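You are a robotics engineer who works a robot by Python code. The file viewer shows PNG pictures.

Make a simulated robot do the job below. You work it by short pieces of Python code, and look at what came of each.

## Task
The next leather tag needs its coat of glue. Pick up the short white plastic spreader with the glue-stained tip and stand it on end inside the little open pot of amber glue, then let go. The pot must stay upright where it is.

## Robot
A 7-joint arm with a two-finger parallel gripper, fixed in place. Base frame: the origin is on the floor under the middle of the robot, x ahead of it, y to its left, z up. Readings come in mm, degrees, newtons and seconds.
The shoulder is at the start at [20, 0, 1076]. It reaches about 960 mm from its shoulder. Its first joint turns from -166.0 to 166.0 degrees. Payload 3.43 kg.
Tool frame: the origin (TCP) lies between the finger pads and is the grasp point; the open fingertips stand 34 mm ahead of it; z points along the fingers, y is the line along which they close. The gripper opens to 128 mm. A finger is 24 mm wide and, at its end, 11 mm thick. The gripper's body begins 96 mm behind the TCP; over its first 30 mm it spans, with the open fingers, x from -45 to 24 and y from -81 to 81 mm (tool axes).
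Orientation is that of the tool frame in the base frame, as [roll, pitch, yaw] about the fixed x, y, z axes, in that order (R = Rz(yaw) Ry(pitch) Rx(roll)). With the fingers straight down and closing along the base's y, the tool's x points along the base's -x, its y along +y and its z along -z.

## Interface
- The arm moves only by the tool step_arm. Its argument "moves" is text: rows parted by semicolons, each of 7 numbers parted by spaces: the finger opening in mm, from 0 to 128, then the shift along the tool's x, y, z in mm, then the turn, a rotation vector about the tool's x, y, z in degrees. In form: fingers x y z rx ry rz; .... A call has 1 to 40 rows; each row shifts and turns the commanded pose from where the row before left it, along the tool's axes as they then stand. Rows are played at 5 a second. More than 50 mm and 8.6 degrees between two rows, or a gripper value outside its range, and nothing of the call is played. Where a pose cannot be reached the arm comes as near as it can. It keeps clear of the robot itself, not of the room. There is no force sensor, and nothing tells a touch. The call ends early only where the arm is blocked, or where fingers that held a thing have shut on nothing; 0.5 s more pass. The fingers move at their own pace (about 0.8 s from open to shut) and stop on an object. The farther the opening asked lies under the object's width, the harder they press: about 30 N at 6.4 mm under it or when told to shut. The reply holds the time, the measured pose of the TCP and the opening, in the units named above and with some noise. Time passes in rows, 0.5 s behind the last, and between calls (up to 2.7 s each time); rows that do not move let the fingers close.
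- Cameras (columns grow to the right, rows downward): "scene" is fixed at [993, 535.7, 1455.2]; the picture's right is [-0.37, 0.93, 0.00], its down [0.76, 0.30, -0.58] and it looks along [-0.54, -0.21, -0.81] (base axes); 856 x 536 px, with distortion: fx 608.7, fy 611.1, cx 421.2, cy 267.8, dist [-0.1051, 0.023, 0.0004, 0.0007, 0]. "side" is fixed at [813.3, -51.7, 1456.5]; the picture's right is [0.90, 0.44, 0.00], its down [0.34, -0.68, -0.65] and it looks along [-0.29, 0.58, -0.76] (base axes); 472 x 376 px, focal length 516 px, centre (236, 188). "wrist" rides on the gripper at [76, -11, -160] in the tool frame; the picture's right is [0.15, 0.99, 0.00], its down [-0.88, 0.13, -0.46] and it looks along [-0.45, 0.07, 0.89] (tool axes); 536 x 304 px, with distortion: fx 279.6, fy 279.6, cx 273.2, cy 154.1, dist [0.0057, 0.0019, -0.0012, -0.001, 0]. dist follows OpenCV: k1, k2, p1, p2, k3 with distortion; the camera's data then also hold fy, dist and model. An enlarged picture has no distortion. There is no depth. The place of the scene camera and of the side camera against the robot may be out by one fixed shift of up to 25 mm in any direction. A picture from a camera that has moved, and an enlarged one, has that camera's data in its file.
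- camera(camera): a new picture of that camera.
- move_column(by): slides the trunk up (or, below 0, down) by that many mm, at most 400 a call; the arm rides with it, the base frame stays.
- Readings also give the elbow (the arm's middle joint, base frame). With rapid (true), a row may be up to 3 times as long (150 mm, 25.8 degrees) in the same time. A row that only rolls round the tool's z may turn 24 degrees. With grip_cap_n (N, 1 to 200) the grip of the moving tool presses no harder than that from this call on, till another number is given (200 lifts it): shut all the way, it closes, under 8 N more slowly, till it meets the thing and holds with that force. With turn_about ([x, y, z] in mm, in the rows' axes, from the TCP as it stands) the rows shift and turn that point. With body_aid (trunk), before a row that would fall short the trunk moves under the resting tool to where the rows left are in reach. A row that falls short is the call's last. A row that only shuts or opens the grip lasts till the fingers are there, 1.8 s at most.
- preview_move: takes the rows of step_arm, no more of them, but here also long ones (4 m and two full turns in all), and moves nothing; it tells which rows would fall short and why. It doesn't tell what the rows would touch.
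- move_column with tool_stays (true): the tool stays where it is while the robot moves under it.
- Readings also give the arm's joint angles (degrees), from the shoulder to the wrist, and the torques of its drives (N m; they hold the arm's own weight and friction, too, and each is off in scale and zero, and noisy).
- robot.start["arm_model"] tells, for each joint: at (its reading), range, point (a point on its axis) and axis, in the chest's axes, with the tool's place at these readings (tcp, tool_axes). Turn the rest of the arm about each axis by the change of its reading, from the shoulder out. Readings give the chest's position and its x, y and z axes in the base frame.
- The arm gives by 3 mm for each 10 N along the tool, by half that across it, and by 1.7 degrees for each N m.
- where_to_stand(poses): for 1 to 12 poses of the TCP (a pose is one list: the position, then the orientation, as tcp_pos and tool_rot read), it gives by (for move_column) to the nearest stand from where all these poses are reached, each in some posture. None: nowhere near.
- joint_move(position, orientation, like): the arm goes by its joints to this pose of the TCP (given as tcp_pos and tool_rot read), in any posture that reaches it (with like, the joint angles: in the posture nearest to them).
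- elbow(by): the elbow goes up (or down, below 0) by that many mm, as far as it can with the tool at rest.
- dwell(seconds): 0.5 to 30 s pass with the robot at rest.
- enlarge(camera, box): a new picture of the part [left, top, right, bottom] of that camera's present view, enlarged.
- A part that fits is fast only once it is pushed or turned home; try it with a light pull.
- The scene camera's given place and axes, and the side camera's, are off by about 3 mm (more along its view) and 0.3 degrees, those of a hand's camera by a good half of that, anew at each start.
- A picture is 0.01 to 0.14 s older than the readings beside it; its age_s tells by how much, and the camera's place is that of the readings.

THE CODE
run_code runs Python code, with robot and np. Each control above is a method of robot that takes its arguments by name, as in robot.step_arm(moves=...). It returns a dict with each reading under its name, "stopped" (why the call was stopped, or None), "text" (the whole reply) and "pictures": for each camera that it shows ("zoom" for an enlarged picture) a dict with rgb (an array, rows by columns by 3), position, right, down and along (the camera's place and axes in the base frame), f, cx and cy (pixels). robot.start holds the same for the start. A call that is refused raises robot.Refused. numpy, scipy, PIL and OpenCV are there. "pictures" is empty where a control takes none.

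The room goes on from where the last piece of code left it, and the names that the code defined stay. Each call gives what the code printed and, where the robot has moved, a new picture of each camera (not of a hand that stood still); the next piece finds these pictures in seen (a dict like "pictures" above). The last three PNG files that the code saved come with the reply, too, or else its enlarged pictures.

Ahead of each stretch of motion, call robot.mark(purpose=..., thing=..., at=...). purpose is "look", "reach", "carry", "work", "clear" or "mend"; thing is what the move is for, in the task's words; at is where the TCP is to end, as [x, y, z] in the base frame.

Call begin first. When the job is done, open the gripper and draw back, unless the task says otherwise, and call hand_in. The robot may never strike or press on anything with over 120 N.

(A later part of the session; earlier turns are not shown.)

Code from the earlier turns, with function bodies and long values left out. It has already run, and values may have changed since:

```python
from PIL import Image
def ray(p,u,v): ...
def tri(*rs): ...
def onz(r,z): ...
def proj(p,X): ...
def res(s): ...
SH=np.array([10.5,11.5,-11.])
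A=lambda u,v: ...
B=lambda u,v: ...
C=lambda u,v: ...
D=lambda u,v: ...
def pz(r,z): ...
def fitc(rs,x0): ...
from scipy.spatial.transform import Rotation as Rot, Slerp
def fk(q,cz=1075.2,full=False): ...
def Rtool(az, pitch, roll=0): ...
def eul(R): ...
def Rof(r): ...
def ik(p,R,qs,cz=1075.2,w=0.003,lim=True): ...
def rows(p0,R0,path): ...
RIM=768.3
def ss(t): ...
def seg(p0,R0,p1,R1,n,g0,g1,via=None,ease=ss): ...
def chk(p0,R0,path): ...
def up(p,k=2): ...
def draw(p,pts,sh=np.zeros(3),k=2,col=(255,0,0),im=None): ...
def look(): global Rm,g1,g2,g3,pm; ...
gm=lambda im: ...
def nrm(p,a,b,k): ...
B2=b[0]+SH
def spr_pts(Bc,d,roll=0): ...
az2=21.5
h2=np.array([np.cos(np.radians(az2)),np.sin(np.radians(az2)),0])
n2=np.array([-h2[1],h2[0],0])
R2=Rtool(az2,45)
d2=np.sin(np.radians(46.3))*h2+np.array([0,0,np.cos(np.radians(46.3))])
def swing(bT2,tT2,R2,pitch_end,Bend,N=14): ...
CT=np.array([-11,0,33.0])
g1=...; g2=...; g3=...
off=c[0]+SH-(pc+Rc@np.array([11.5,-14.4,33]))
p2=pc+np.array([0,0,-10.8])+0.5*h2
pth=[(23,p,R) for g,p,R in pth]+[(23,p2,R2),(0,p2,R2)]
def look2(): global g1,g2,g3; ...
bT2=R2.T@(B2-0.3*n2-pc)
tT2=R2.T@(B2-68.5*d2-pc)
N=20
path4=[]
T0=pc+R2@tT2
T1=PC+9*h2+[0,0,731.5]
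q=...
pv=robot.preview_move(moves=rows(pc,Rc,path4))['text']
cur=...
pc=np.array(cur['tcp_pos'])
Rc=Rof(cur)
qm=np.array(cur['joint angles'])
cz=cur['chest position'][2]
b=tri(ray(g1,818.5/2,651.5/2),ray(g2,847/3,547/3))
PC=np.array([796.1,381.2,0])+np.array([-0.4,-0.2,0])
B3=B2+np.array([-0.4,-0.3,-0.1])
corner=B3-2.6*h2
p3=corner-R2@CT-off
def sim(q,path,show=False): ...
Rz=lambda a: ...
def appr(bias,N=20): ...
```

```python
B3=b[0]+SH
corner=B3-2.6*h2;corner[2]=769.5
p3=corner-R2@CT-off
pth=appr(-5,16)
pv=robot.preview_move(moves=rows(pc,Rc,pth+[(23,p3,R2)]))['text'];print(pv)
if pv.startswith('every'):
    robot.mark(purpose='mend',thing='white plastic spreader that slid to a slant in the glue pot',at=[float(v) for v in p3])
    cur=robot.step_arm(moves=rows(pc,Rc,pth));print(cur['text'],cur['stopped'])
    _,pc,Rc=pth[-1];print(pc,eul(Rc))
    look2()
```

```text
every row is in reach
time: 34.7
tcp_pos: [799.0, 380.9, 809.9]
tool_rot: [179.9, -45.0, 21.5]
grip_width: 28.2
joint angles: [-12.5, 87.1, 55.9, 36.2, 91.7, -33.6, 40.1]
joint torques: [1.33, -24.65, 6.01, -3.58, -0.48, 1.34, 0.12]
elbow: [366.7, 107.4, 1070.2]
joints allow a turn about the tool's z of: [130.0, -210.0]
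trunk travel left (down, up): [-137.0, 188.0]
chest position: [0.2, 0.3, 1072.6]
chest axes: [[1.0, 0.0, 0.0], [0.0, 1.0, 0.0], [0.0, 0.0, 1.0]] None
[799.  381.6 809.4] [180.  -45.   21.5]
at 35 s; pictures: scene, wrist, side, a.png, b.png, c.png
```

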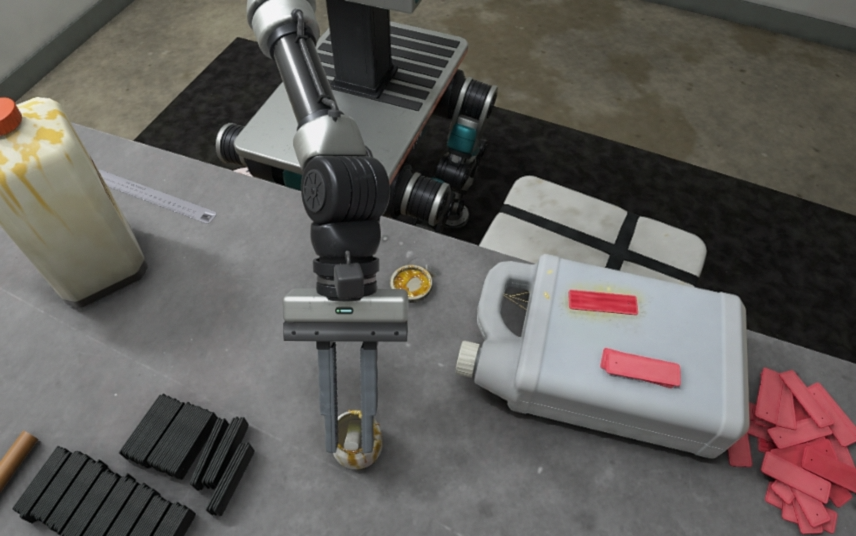

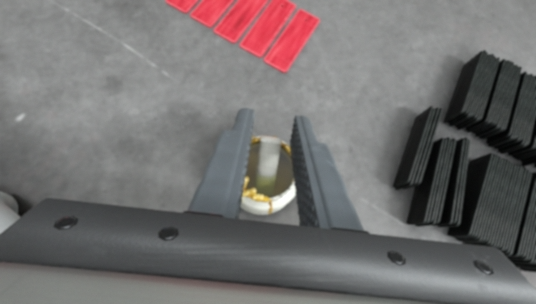

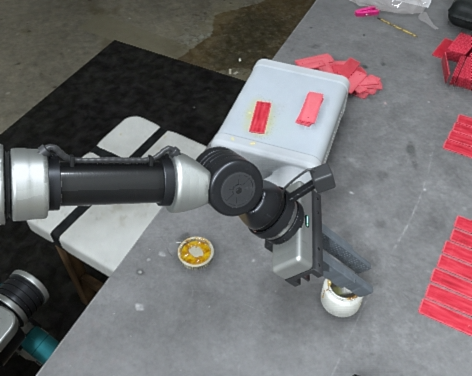

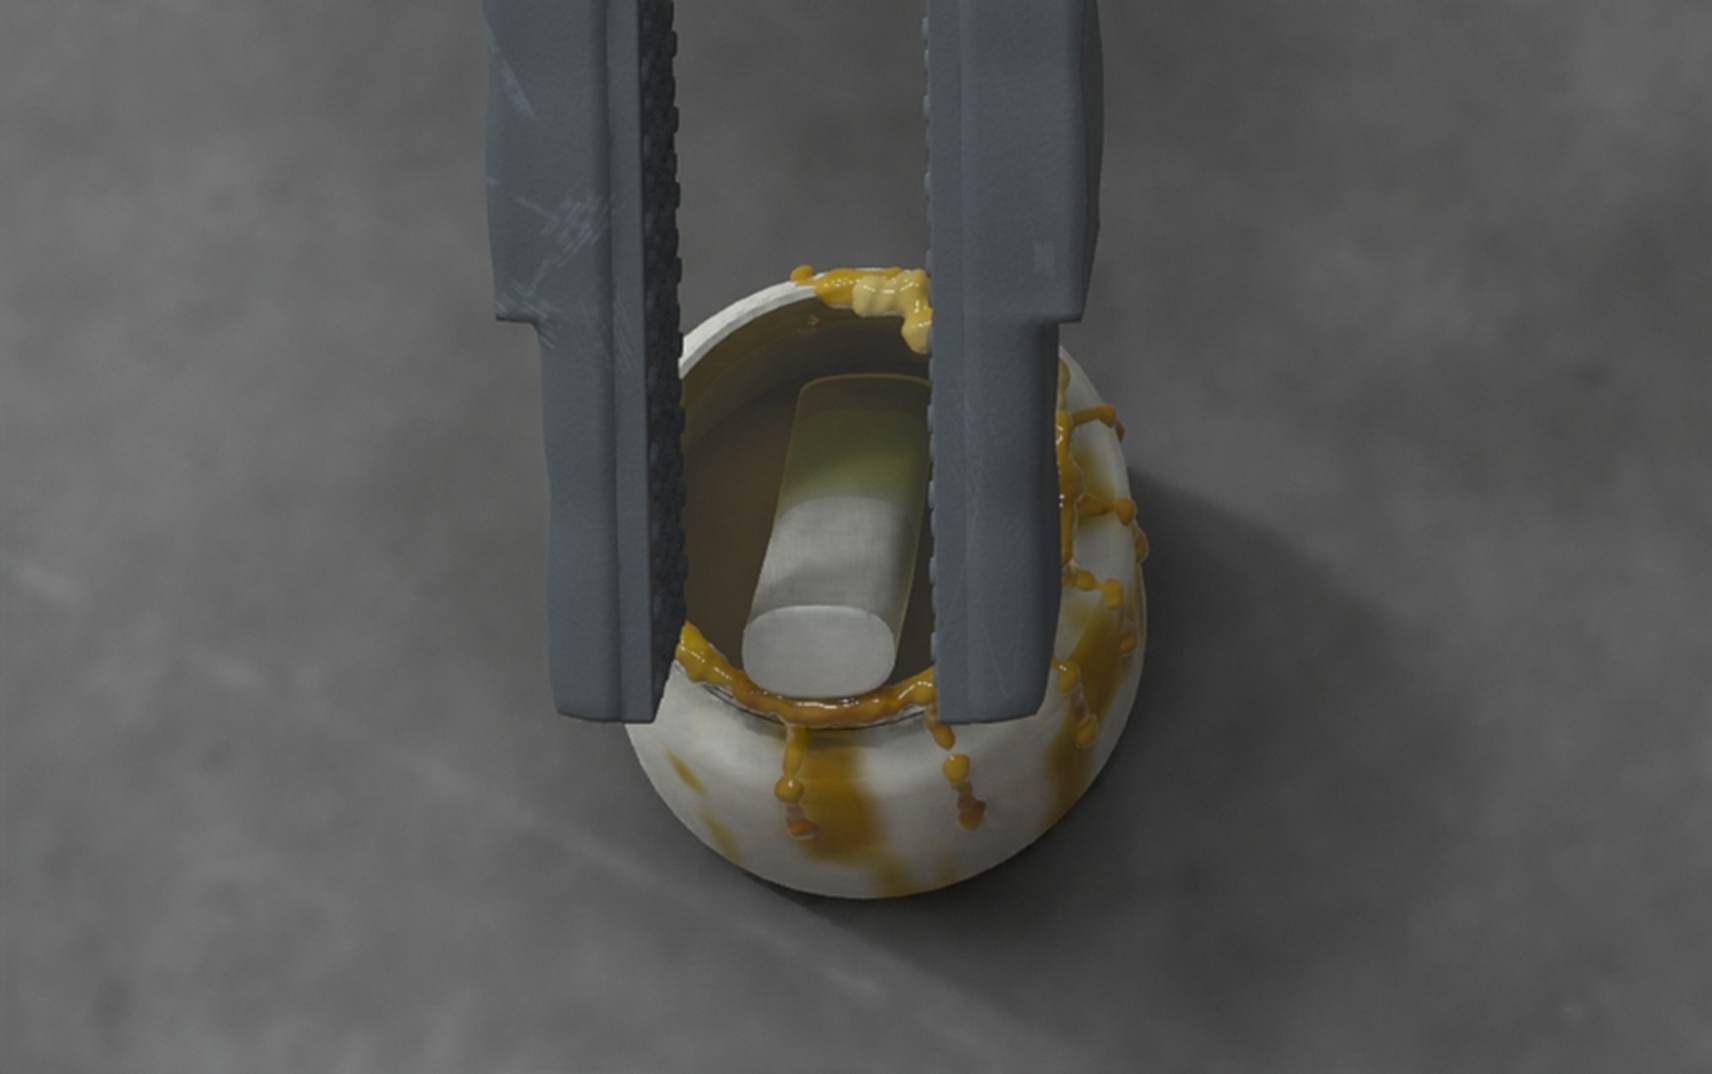

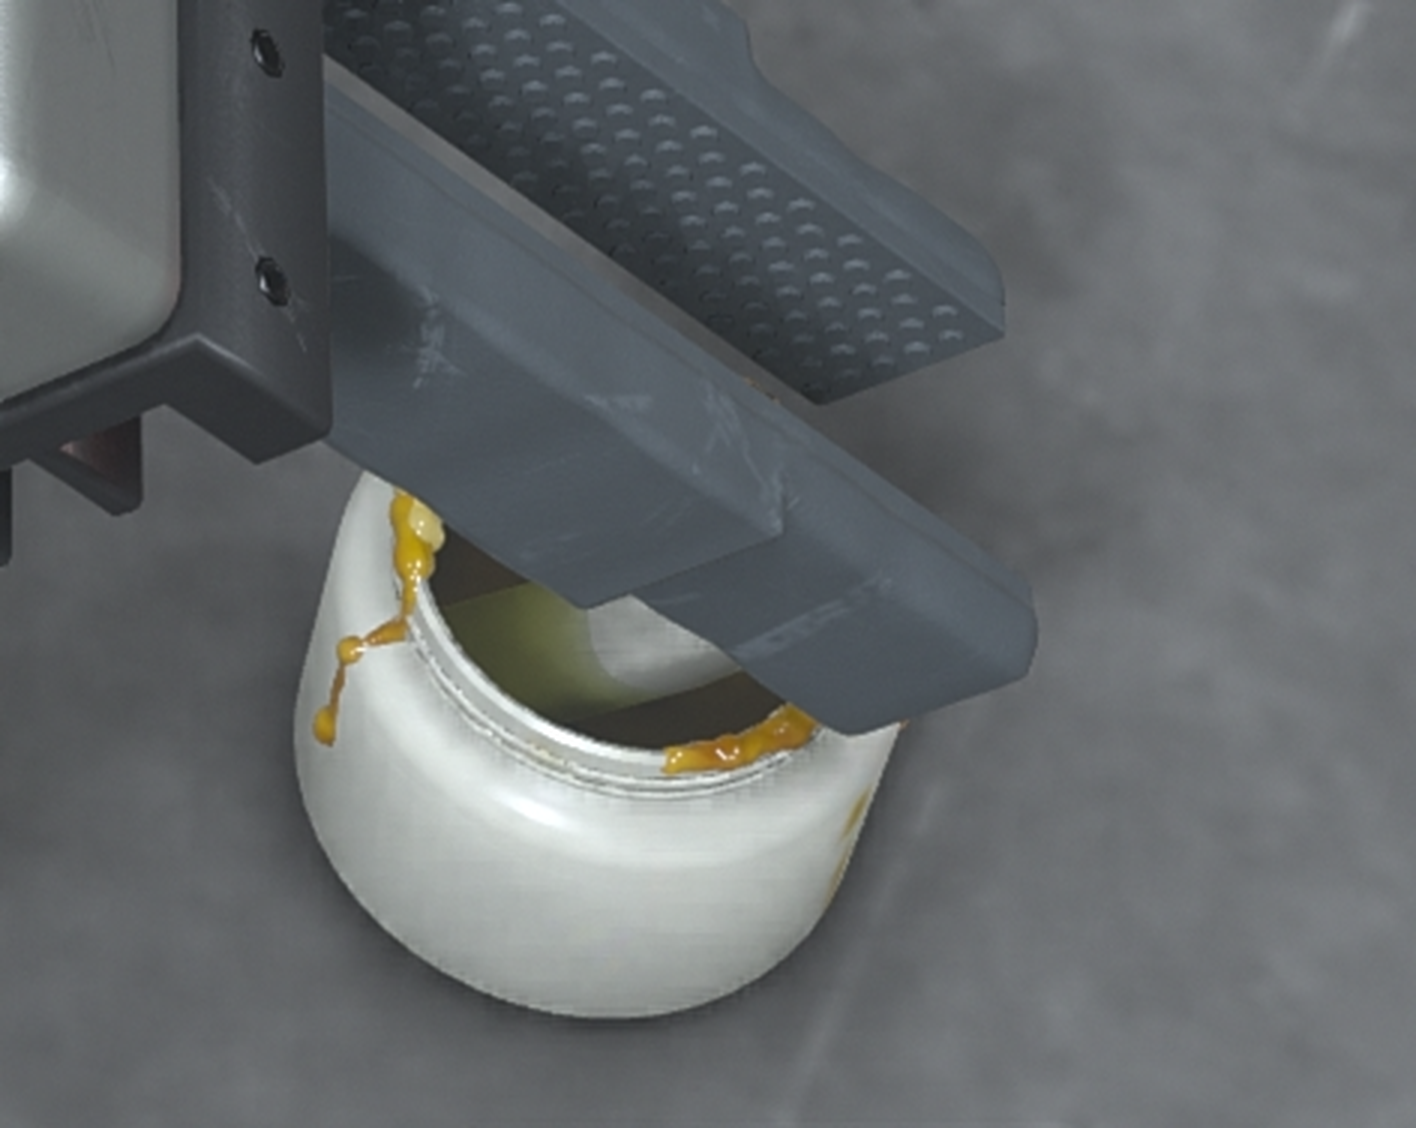

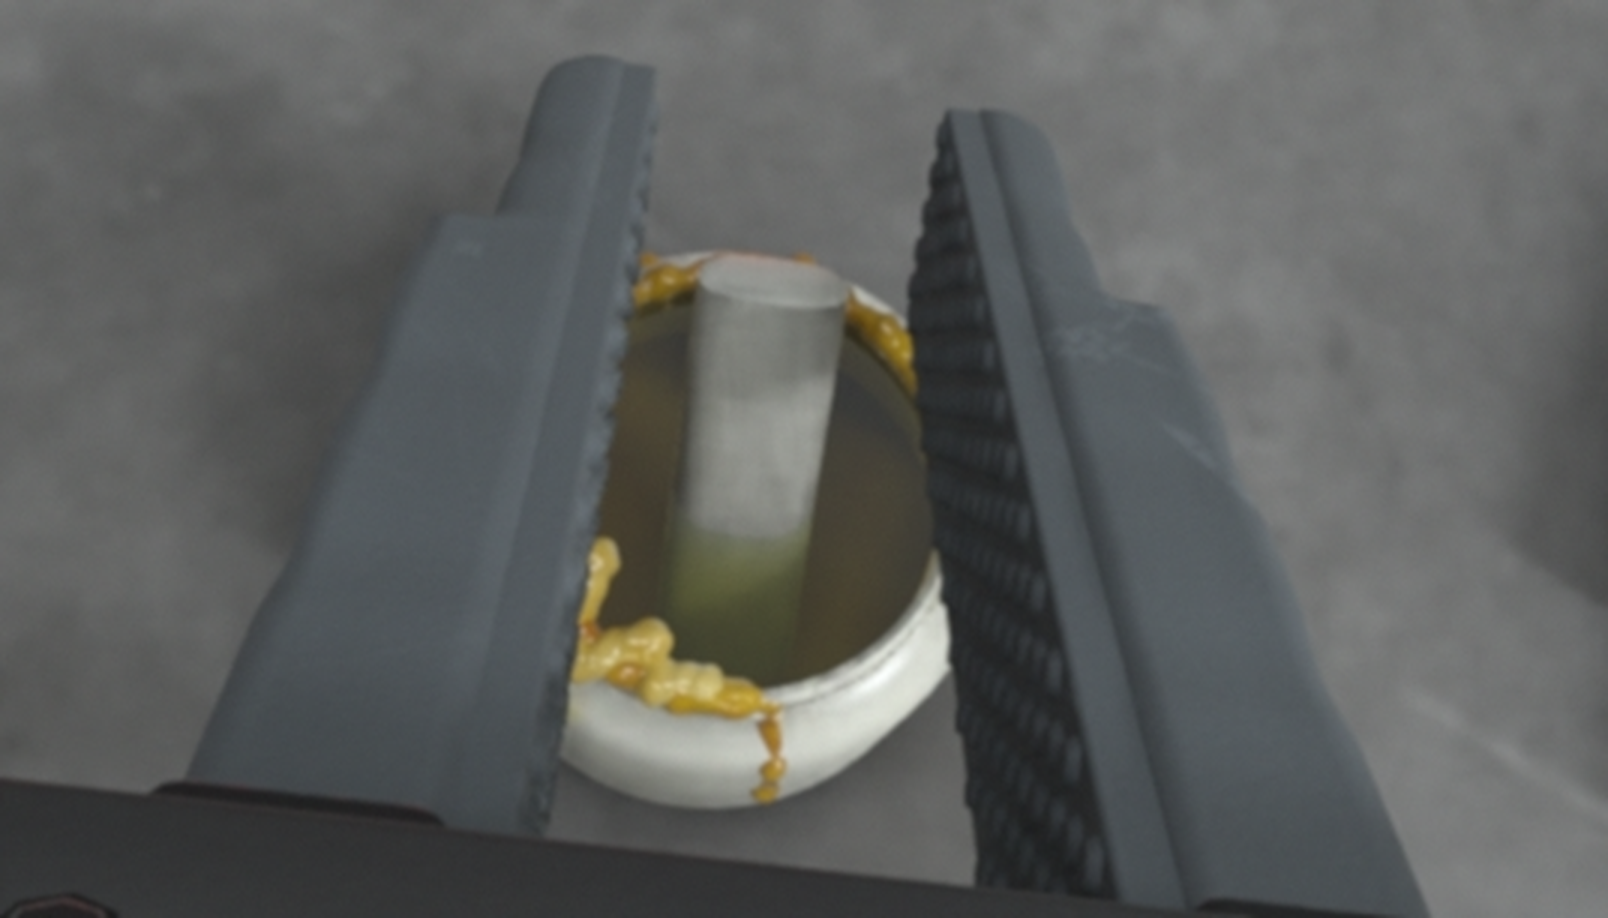

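```python
def cornerfrom(uvS,uvD,half):
    c=tri(ray(g1,uvS[0]/2,uvS[1]/2),ray(g2,uvD[0]/3,uvD[1]/3))
    return c[0]+SH+R2@np.array([-22.7,half,0]),c[1]
cn,e=cornerfrom((941,723),(1006,335),14.7);print('now',cn,e,(cn-B3)@h2,(cn-B3)@n2)
co,e=cornerfrom((879,742),(993,426),8.4);print('last pinch',co,e,(co-B2)@h2,(co-B2)@n2,R2.T@(B2-co))
tgt=B3-2.7*h2;tgt[2]=769.2
print(R2.T@(B3-tgt),tgt-cn)
```

```text
now [813.2 387.9 777.9] [0.1, 0.1] -2.0561101314162373 0.637991741091416
last pinch [813.  387.2 771.1] [0.2, 0.2] -2.8171752166480895 -0.1782418087606712 [ 4.9 -0.2 -0.9]
[ 6.2  0.  -2.4] [-0.4 -0.8 -8.7]
at 35 s; pictures: none, as the robot has not moved
```

```python
p3=pc+(tgt-cn)+np.array([0,0,-0.3])
pth=[(22,p,R) for g,p,R in seg(pc,Rc,p3,R2,4,28,22)]
cur=robot.step_arm(moves=rows(pc,Rc,pth),grip_cap_n=7.5);print(cur['text'],cur['stopped']);print(p3)
pc=p3
look2()
```

```text
time: 35.8
tcp_pos: [799.9, 381.5, 801.4]
tool_rot: [179.9, -45.0, 21.5]
grip_width: 22.0
joint angles: [-12.5, 87.8, 55.4, 36.2, 91.3, -32.9, 40.7]
joint torques: [1.48, -23.39, 5.65, -3.32, -0.48, 1.29, 0.09]
elbow: [368.9, 106.5, 1065.5]
joints allow a turn about the tool's z of: [130.0, -210.0]
trunk travel left (down, up): [-137.0, 188.0]
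chest position: [-0.0, 0.2, 1072.6]
chest axes: [[1.0, 0.0, 0.0002], [0.0, 1.0, 0.0001], [-0.0002, -0.0001, 1.0]] None
[798.7 380.8 800.4]
at 36 s; pictures: scene, wrist, side, a.png, b.png, c.png
```

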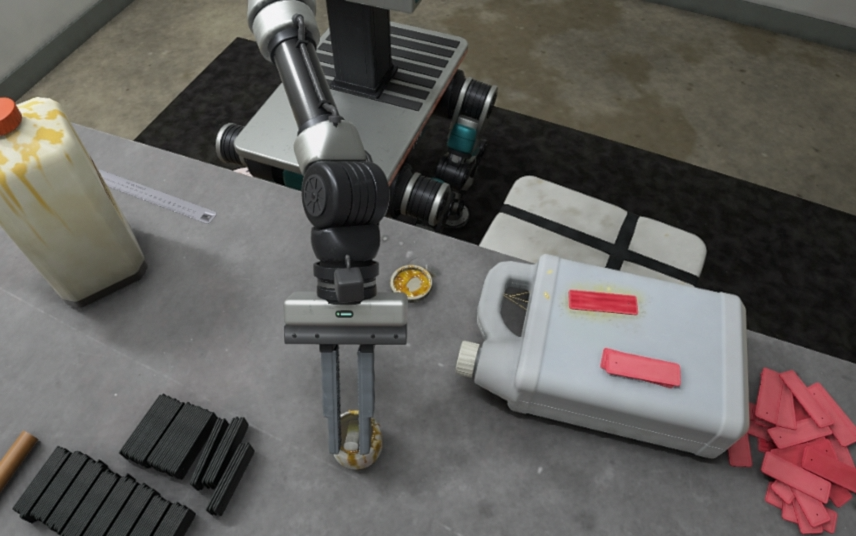

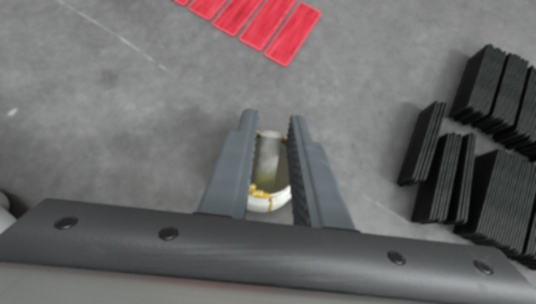

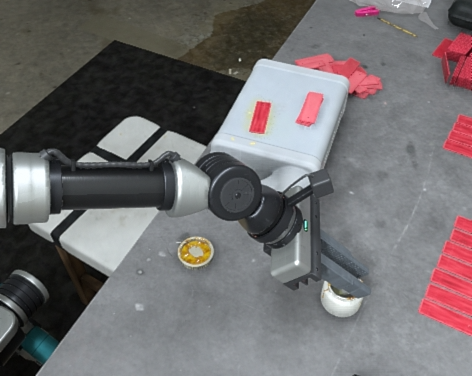

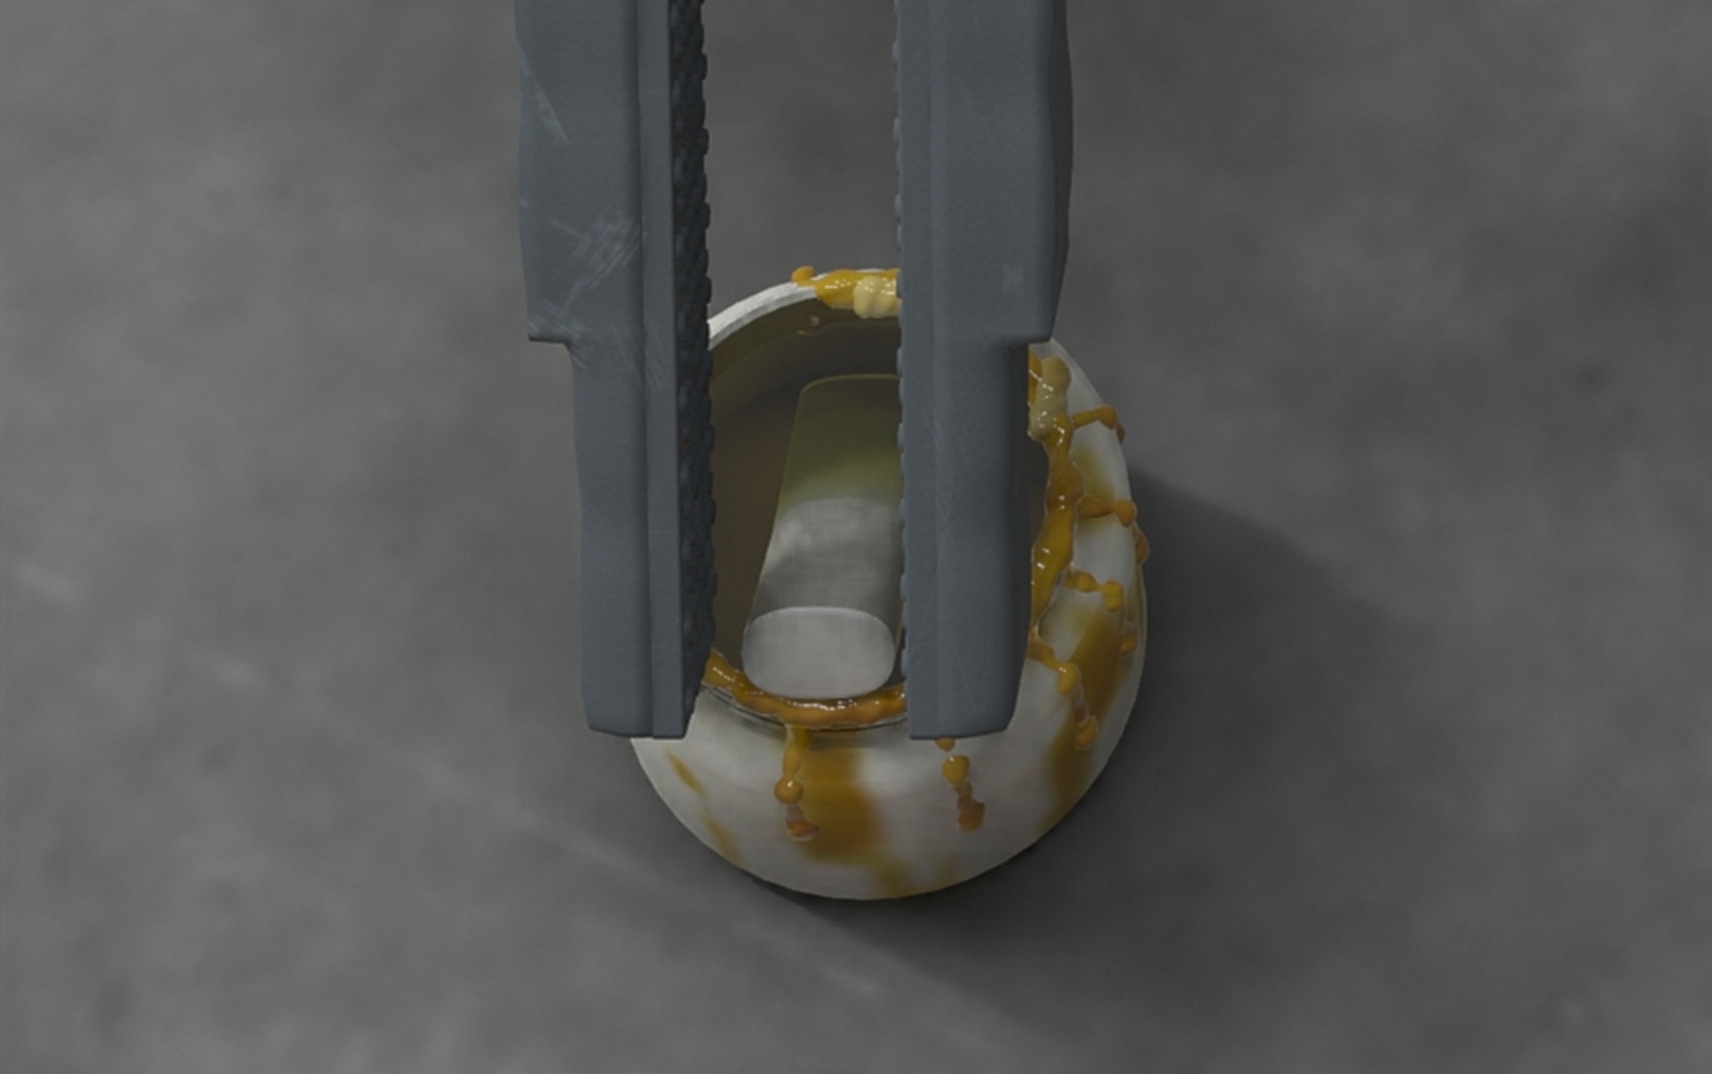

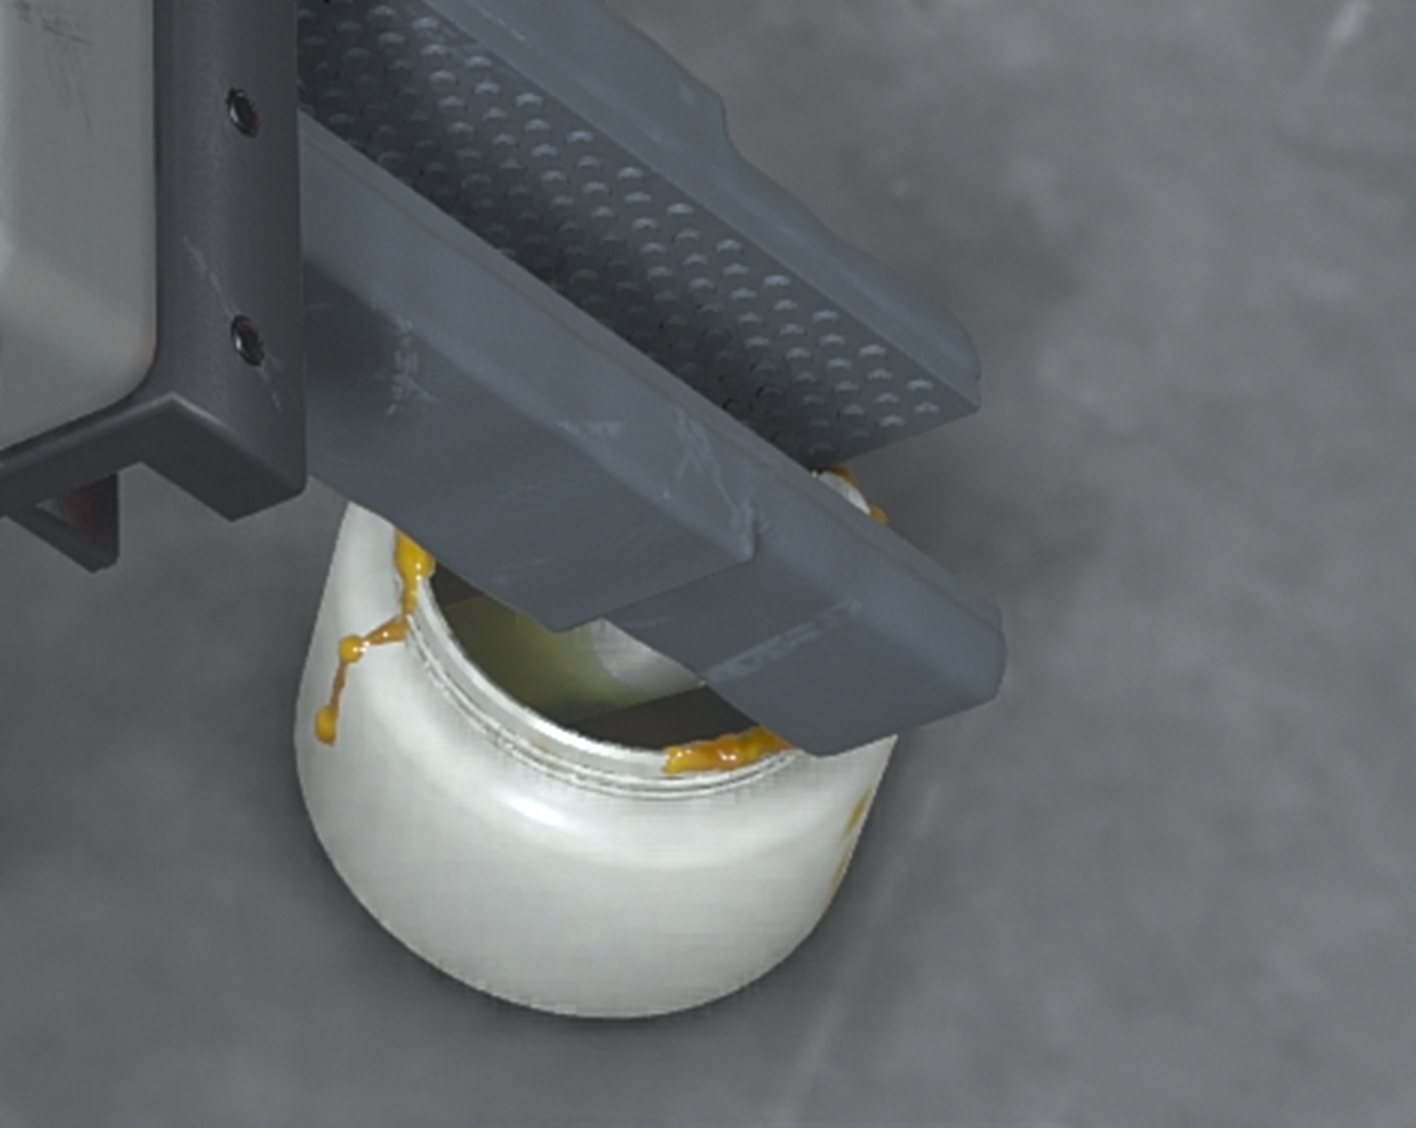

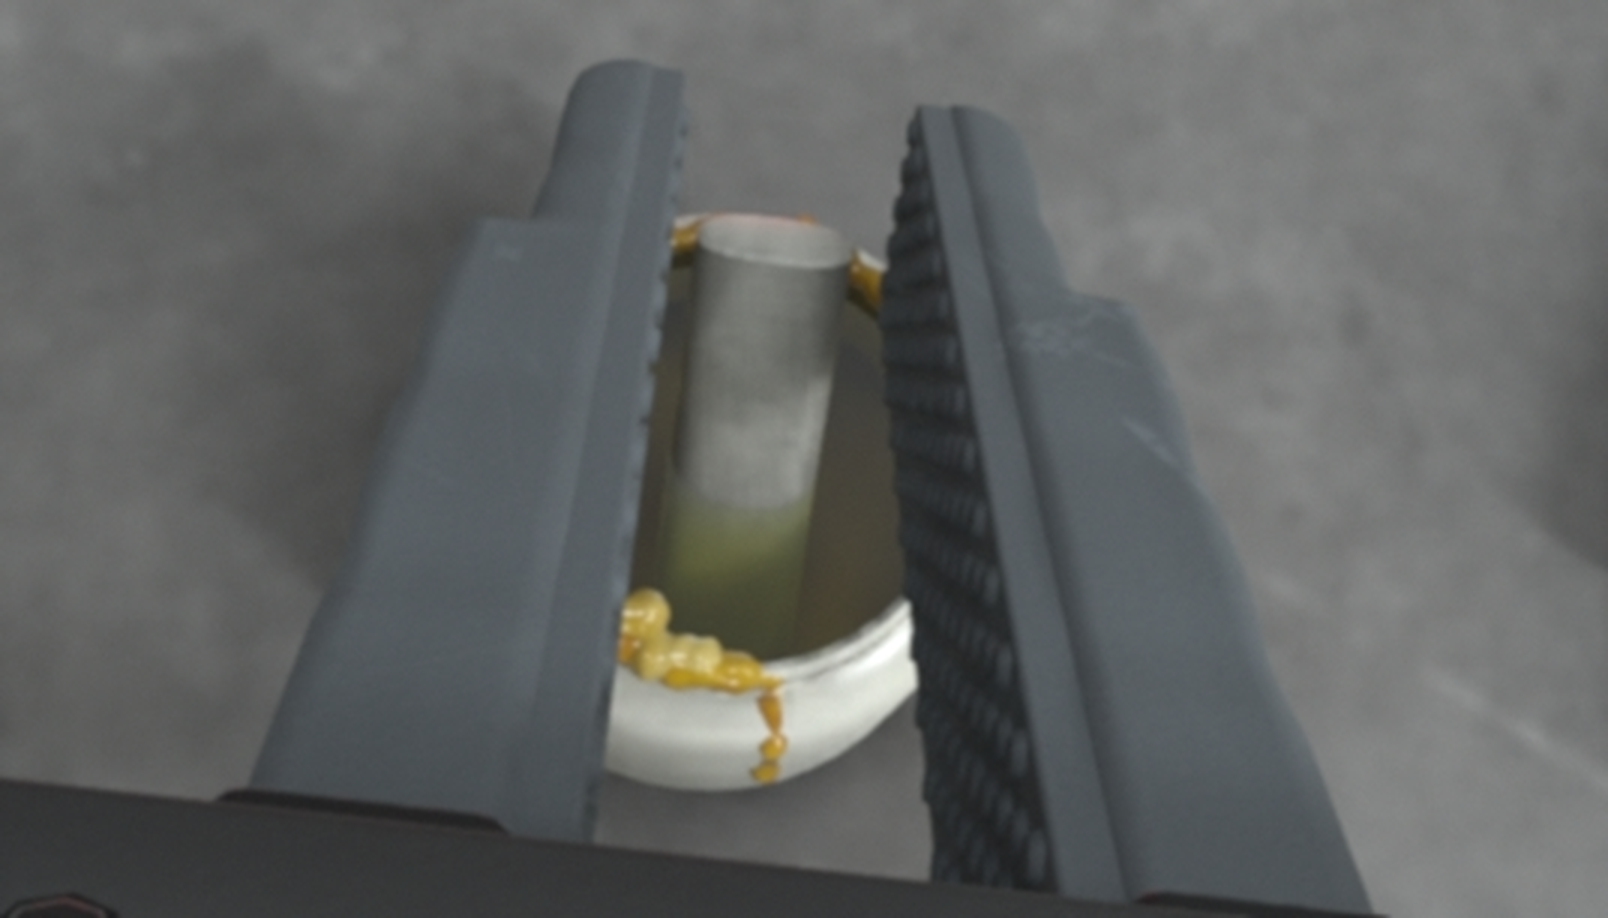

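```python
cn,e=cornerfrom((911,738),(981,411),11.6);print('now',cn,e,(cn-B3)@h2,(cn-B3)@n2,R2.T@(B3-cn))
def swing2(p0,N=30,bias=-5,Tend=(8.5,732.5),show=True):
    bT=R2.T@(B3-p0);tT=R2.T@(B3-68.5*d2-p0)
    T0=p0+R2@tT;T1=PC+Tend[0]*h2+[0,0,Tend[1]];out=[]
    q=np.array(cur['joint angles'])
    for i in range(1,N+1):
        t=i/N;s=ss(np.clip((t-0.1)/0.9,0,1))
        R=Rz(bias*np.sin(np.pi*s))@Rtool(az2,45-40*s)
        l=ss(min(1,t*4))*(1-ss(np.clip((t-0.6)/0.4,0,1)))
        T=T0+(T1-T0)*s+np.array([0,0,10.0])*l+h2*l*(3.0-9*s)
        p=T-R@tT;out.append((0,p,R))
        q,e=ik(p,R,q,cz);Bs=p+R@bT;dd=(Bs-T)/68.5;X=T+dd*(RIM-T[2])/dd[2]
        if show: print('butt',round((Bs-PC)@h2,1),round(Bs[2],1),'tip',round((T-PC)@h2,1),round(T[2],1),'rim edge',round((X-PC)@h2+5.5/dd[2],1),round((X-PC)@n2,1),q,round(e,1))
    return out,bT,tT
pp,_,_=swing2(pc)
```

```text
now [812.3 386.7 769.3] [0.0, 0.0] -3.2796398905913153 -0.18667065565216162 [ 6.5 -0.2 -1.9]
butt 21.0 775.8 tip -28.5 728.5 rim edge 21.1 -0.6 [-12.3  87.5  55.4  36.7  91.2 -32.8  40.9] 0.0
butt 21.4 777.1 tip -28.2 729.7 rim edge 20.2 -0.6 [-12.3  87.5  55.5  36.6  91.4 -32.9  40.7] 0.0
butt 21.9 778.8 tip -27.6 731.5 rim edge 18.8 -0.6 [-12.4  87.4  55.7  36.4  91.6 -33.1  40.3] 0.0
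butt 22.5 781.0 tip -26.9 733.5 rim edge 17.3 -0.6 [-12.3  87.3  55.6  36.5  91.4 -33.1  40.6] 0.0
butt 23.0 783.3 tip -26.0 735.5 rim edge 15.5 -0.7 [-12.2  86.8  55.   37.3  90.6 -32.7  42.2] 0.0
butt 23.4 785.6 tip -25.0 737.1 rim edge 13.9 -0.8 [-11.9  86.1  54.   38.8  89.1 -31.9  45. ] 0.0
butt 23.5 787.5 tip -24.0 738.1 rim edge 12.7 -1.0 [-11.5  85.3  52.5  40.7  86.8 -30.9  49.1] 0.0
butt 23.3 788.7 tip -23.1 738.4 rim edge 11.9 -1.2 [-11.3  84.4  50.7  43.   83.6 -29.7  54.4] 0.0
butt 23.0 790.0 tip -22.1 738.5 rim edge 11.3 -1.4 [-11.   83.5  48.9  45.3  79.3 -28.6  60.8] 0.0
butt 22.7 791.5 tip -21.0 738.7 rim edge 10.6 -1.6 [-10.8  82.7  47.3  47.7  73.9 -27.9  68.1] 0.0
butt 22.2 793.0 tip -19.7 738.9 rim edge 10.0 -1.7 [-10.5  82.1  46.3  50.   67.4 -27.7  75.9] 0.0
butt 21.7 794.6 tip -18.4 739.1 rim edge 9.5 -1.8 [-10.1  81.8  46.   52.2  60.1 -28.3  83.4] 0.0
butt 21.2 796.2 tip -17.0 739.4 rim edge 9.1 -1.8 [ -9.5  81.9  46.4  54.2  52.8 -29.5  90.3] 0.0
butt 20.5 797.8 tip -15.5 739.6 rim edge 8.7 -1.8 [ -8.8  82.3  47.2  56.1  45.7 -31.1  96.4] 0.0
butt 19.8 799.4 tip -13.9 739.9 rim edge 8.5 -1.7 [ -8.   82.8  48.   57.8  39.1 -32.9 101.6] 0.0
butt 19.0 800.9 tip -12.4 740.1 rim edge 8.4 -1.6 [ -7.3  83.5  48.9  59.3  33.  -34.8 106.2] 0.0
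butt 18.2 802.3 tip -10.8 740.4 rim edge 8.4 -1.4 [ -6.6  84.2  49.6  60.6  27.4 -36.6 110.1] 0.0
butt 17.4 803.7 tip -9.3 740.6 rim edge 8.4 -1.2 [ -6.   85.   50.2  61.8  22.1 -38.4 113.6] 0.0
butt 16.6 804.7 tip -7.7 740.7 rim edge 8.7 -1.0 [ -5.4  85.9  50.7  62.7  17.1 -39.9 116.8] 0.0
butt 15.9 805.2 tip -6.0 740.4 rim edge 9.2 -0.9 [ -4.8  86.9  51.1  63.3  12.4 -41.3 119.6] 0.0
butt 15.4 805.4 tip -4.2 739.8 rim edge 10.0 -0.7 [ -4.3  87.8  51.3  63.7   7.9 -42.5 122.3] 0.0
butt 15.0 805.2 tip -2.4 739.0 rim edge 11.0 -0.5 [ -3.9  88.9  51.5  63.8   3.8 -43.6 124.7] 0.0
butt 14.9 804.7 tip -0.5 738.0 rim edge 12.1 -0.4 [ -3.6  89.8  51.6  63.7  -0.1 -44.4 126.9] 0.0
butt 14.8 804.1 tip 1.4 736.9 rim edge 13.3 -0.3 [ -3.4  90.8  51.6  63.4  -3.6 -45.1 129. ] 0.0
butt 15.0 803.3 tip 3.2 735.9 rim edge 14.4 -0.2 [ -3.3  91.7  51.5  62.9  -6.7 -45.6 130.9] 0.0
butt 15.2 802.5 tip 4.9 734.8 rim edge 15.5 -0.1 [ -3.2  92.5  51.5  62.4  -9.3 -46.1 132.5] 0.0
butt 15.5 801.8 tip 6.3 733.9 rim edge 16.5 -0.1 [ -3.2  93.1  51.4  61.9 -11.4 -46.4 133.9] 0.0
butt 15.7 801.2 tip 7.5 733.2 rim edge 17.3 -0.0 [ -3.2  93.7  51.3  61.4 -13.  -46.6 134.9] 0.0
butt 15.9 800.7 tip 8.2 732.7 rim edge 17.8 -0.0 [ -3.2  94.   51.3  61.1 -14.  -46.7 135.6] 0.0
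butt 16.0 800.6 tip 8.5 732.5 rim edge 18.0 -0.0 [ -3.2  94.1  51.3  61.  -14.3 -46.8 135.8] 0.0
at 36 s; pictures: none, as the robot has not moved
```

```python
p3=pc+np.array([0,0,0.2])
cur=robot.step_arm(moves=rows(pc,Rc,[(0,p3,R2),(0,p3,R2)]),grip_cap_n=12);print(cur['text'],cur['stopped'])
pc=p3
look2();gW3=g3;gS3=g1
path4,bT2,tT2=swing2(pc,N=34,show=False)
pv=robot.preview_move(moves=rows(pc,Rc,path4))['text'];print(pv)
if pv.startswith('every') and 14.3<cur['grip_width']<16.5:
    robot.mark(purpose='mend',thing='white plastic spreader, set on end in the glue pot',at=[float(v) for v in path4[-1][1]+3*h2-[0,0,6]])
    cur=robot.step_arm(moves=rows(pc,Rc,path4));print(cur['text'],cur['stopped'])
    _,pc,Rc=path4[-1];print(pc,eul(Rc))
    look2()
```

```text
time: 36.8
tcp_pos: [800.0, 381.3, 801.3]
tool_rot: [179.9, -45.2, 21.4]
grip_width: 15.3
joint angles: [-12.4, 87.6, 55.2, 36.5, 91.0, -32.6, 41.3]
joint torques: [1.89, -22.98, 5.12, -2.37, -0.36, 1.08, 0.17]
elbow: [365.5, 103.0, 1065.9]
joints allow a turn about the tool's z of: [130.0, -210.0]
trunk travel left (down, up): [-137.0, 188.0]
chest position: [-0.0, 0.2, 1072.6]
chest axes: [[1.0, 0.0, 0.0002], [0.0, 1.0, 0.0001], [-0.0002, -0.0001, 1.0]] None
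every row is in reach
time: 43.9
tcp_pos: [783.8, 375.8, 806.9]
tool_rot: [-179.2, -85.0, 20.6]
grip_width: 15.3
joint angles: [-5.2, 92.2, 46.4, 60.7, -12.0, -47.6, 139.7]
joint torques: [1.07, -22.8, 7.37, -3.18, -0.94, -0.53, 0.17]
elbow: [374.5, 58.3, 1034.1]
joints allow a turn about the tool's z of: [70.0, -360.0]
trunk travel left (down, up): [-137.0, 188.0]
chest position: [0.2, 0.3, 1072.5]
chest axes: [[1.0, 0.0, 0.0], [0.0, 1.0, 0.0], [0.0, 0.0, 1.0]] None
[782.8 375.2 808.3] [-180.   -85.    21.5]
at 44 s; pictures: scene, wrist, side, a.png, b.png, c.png
```

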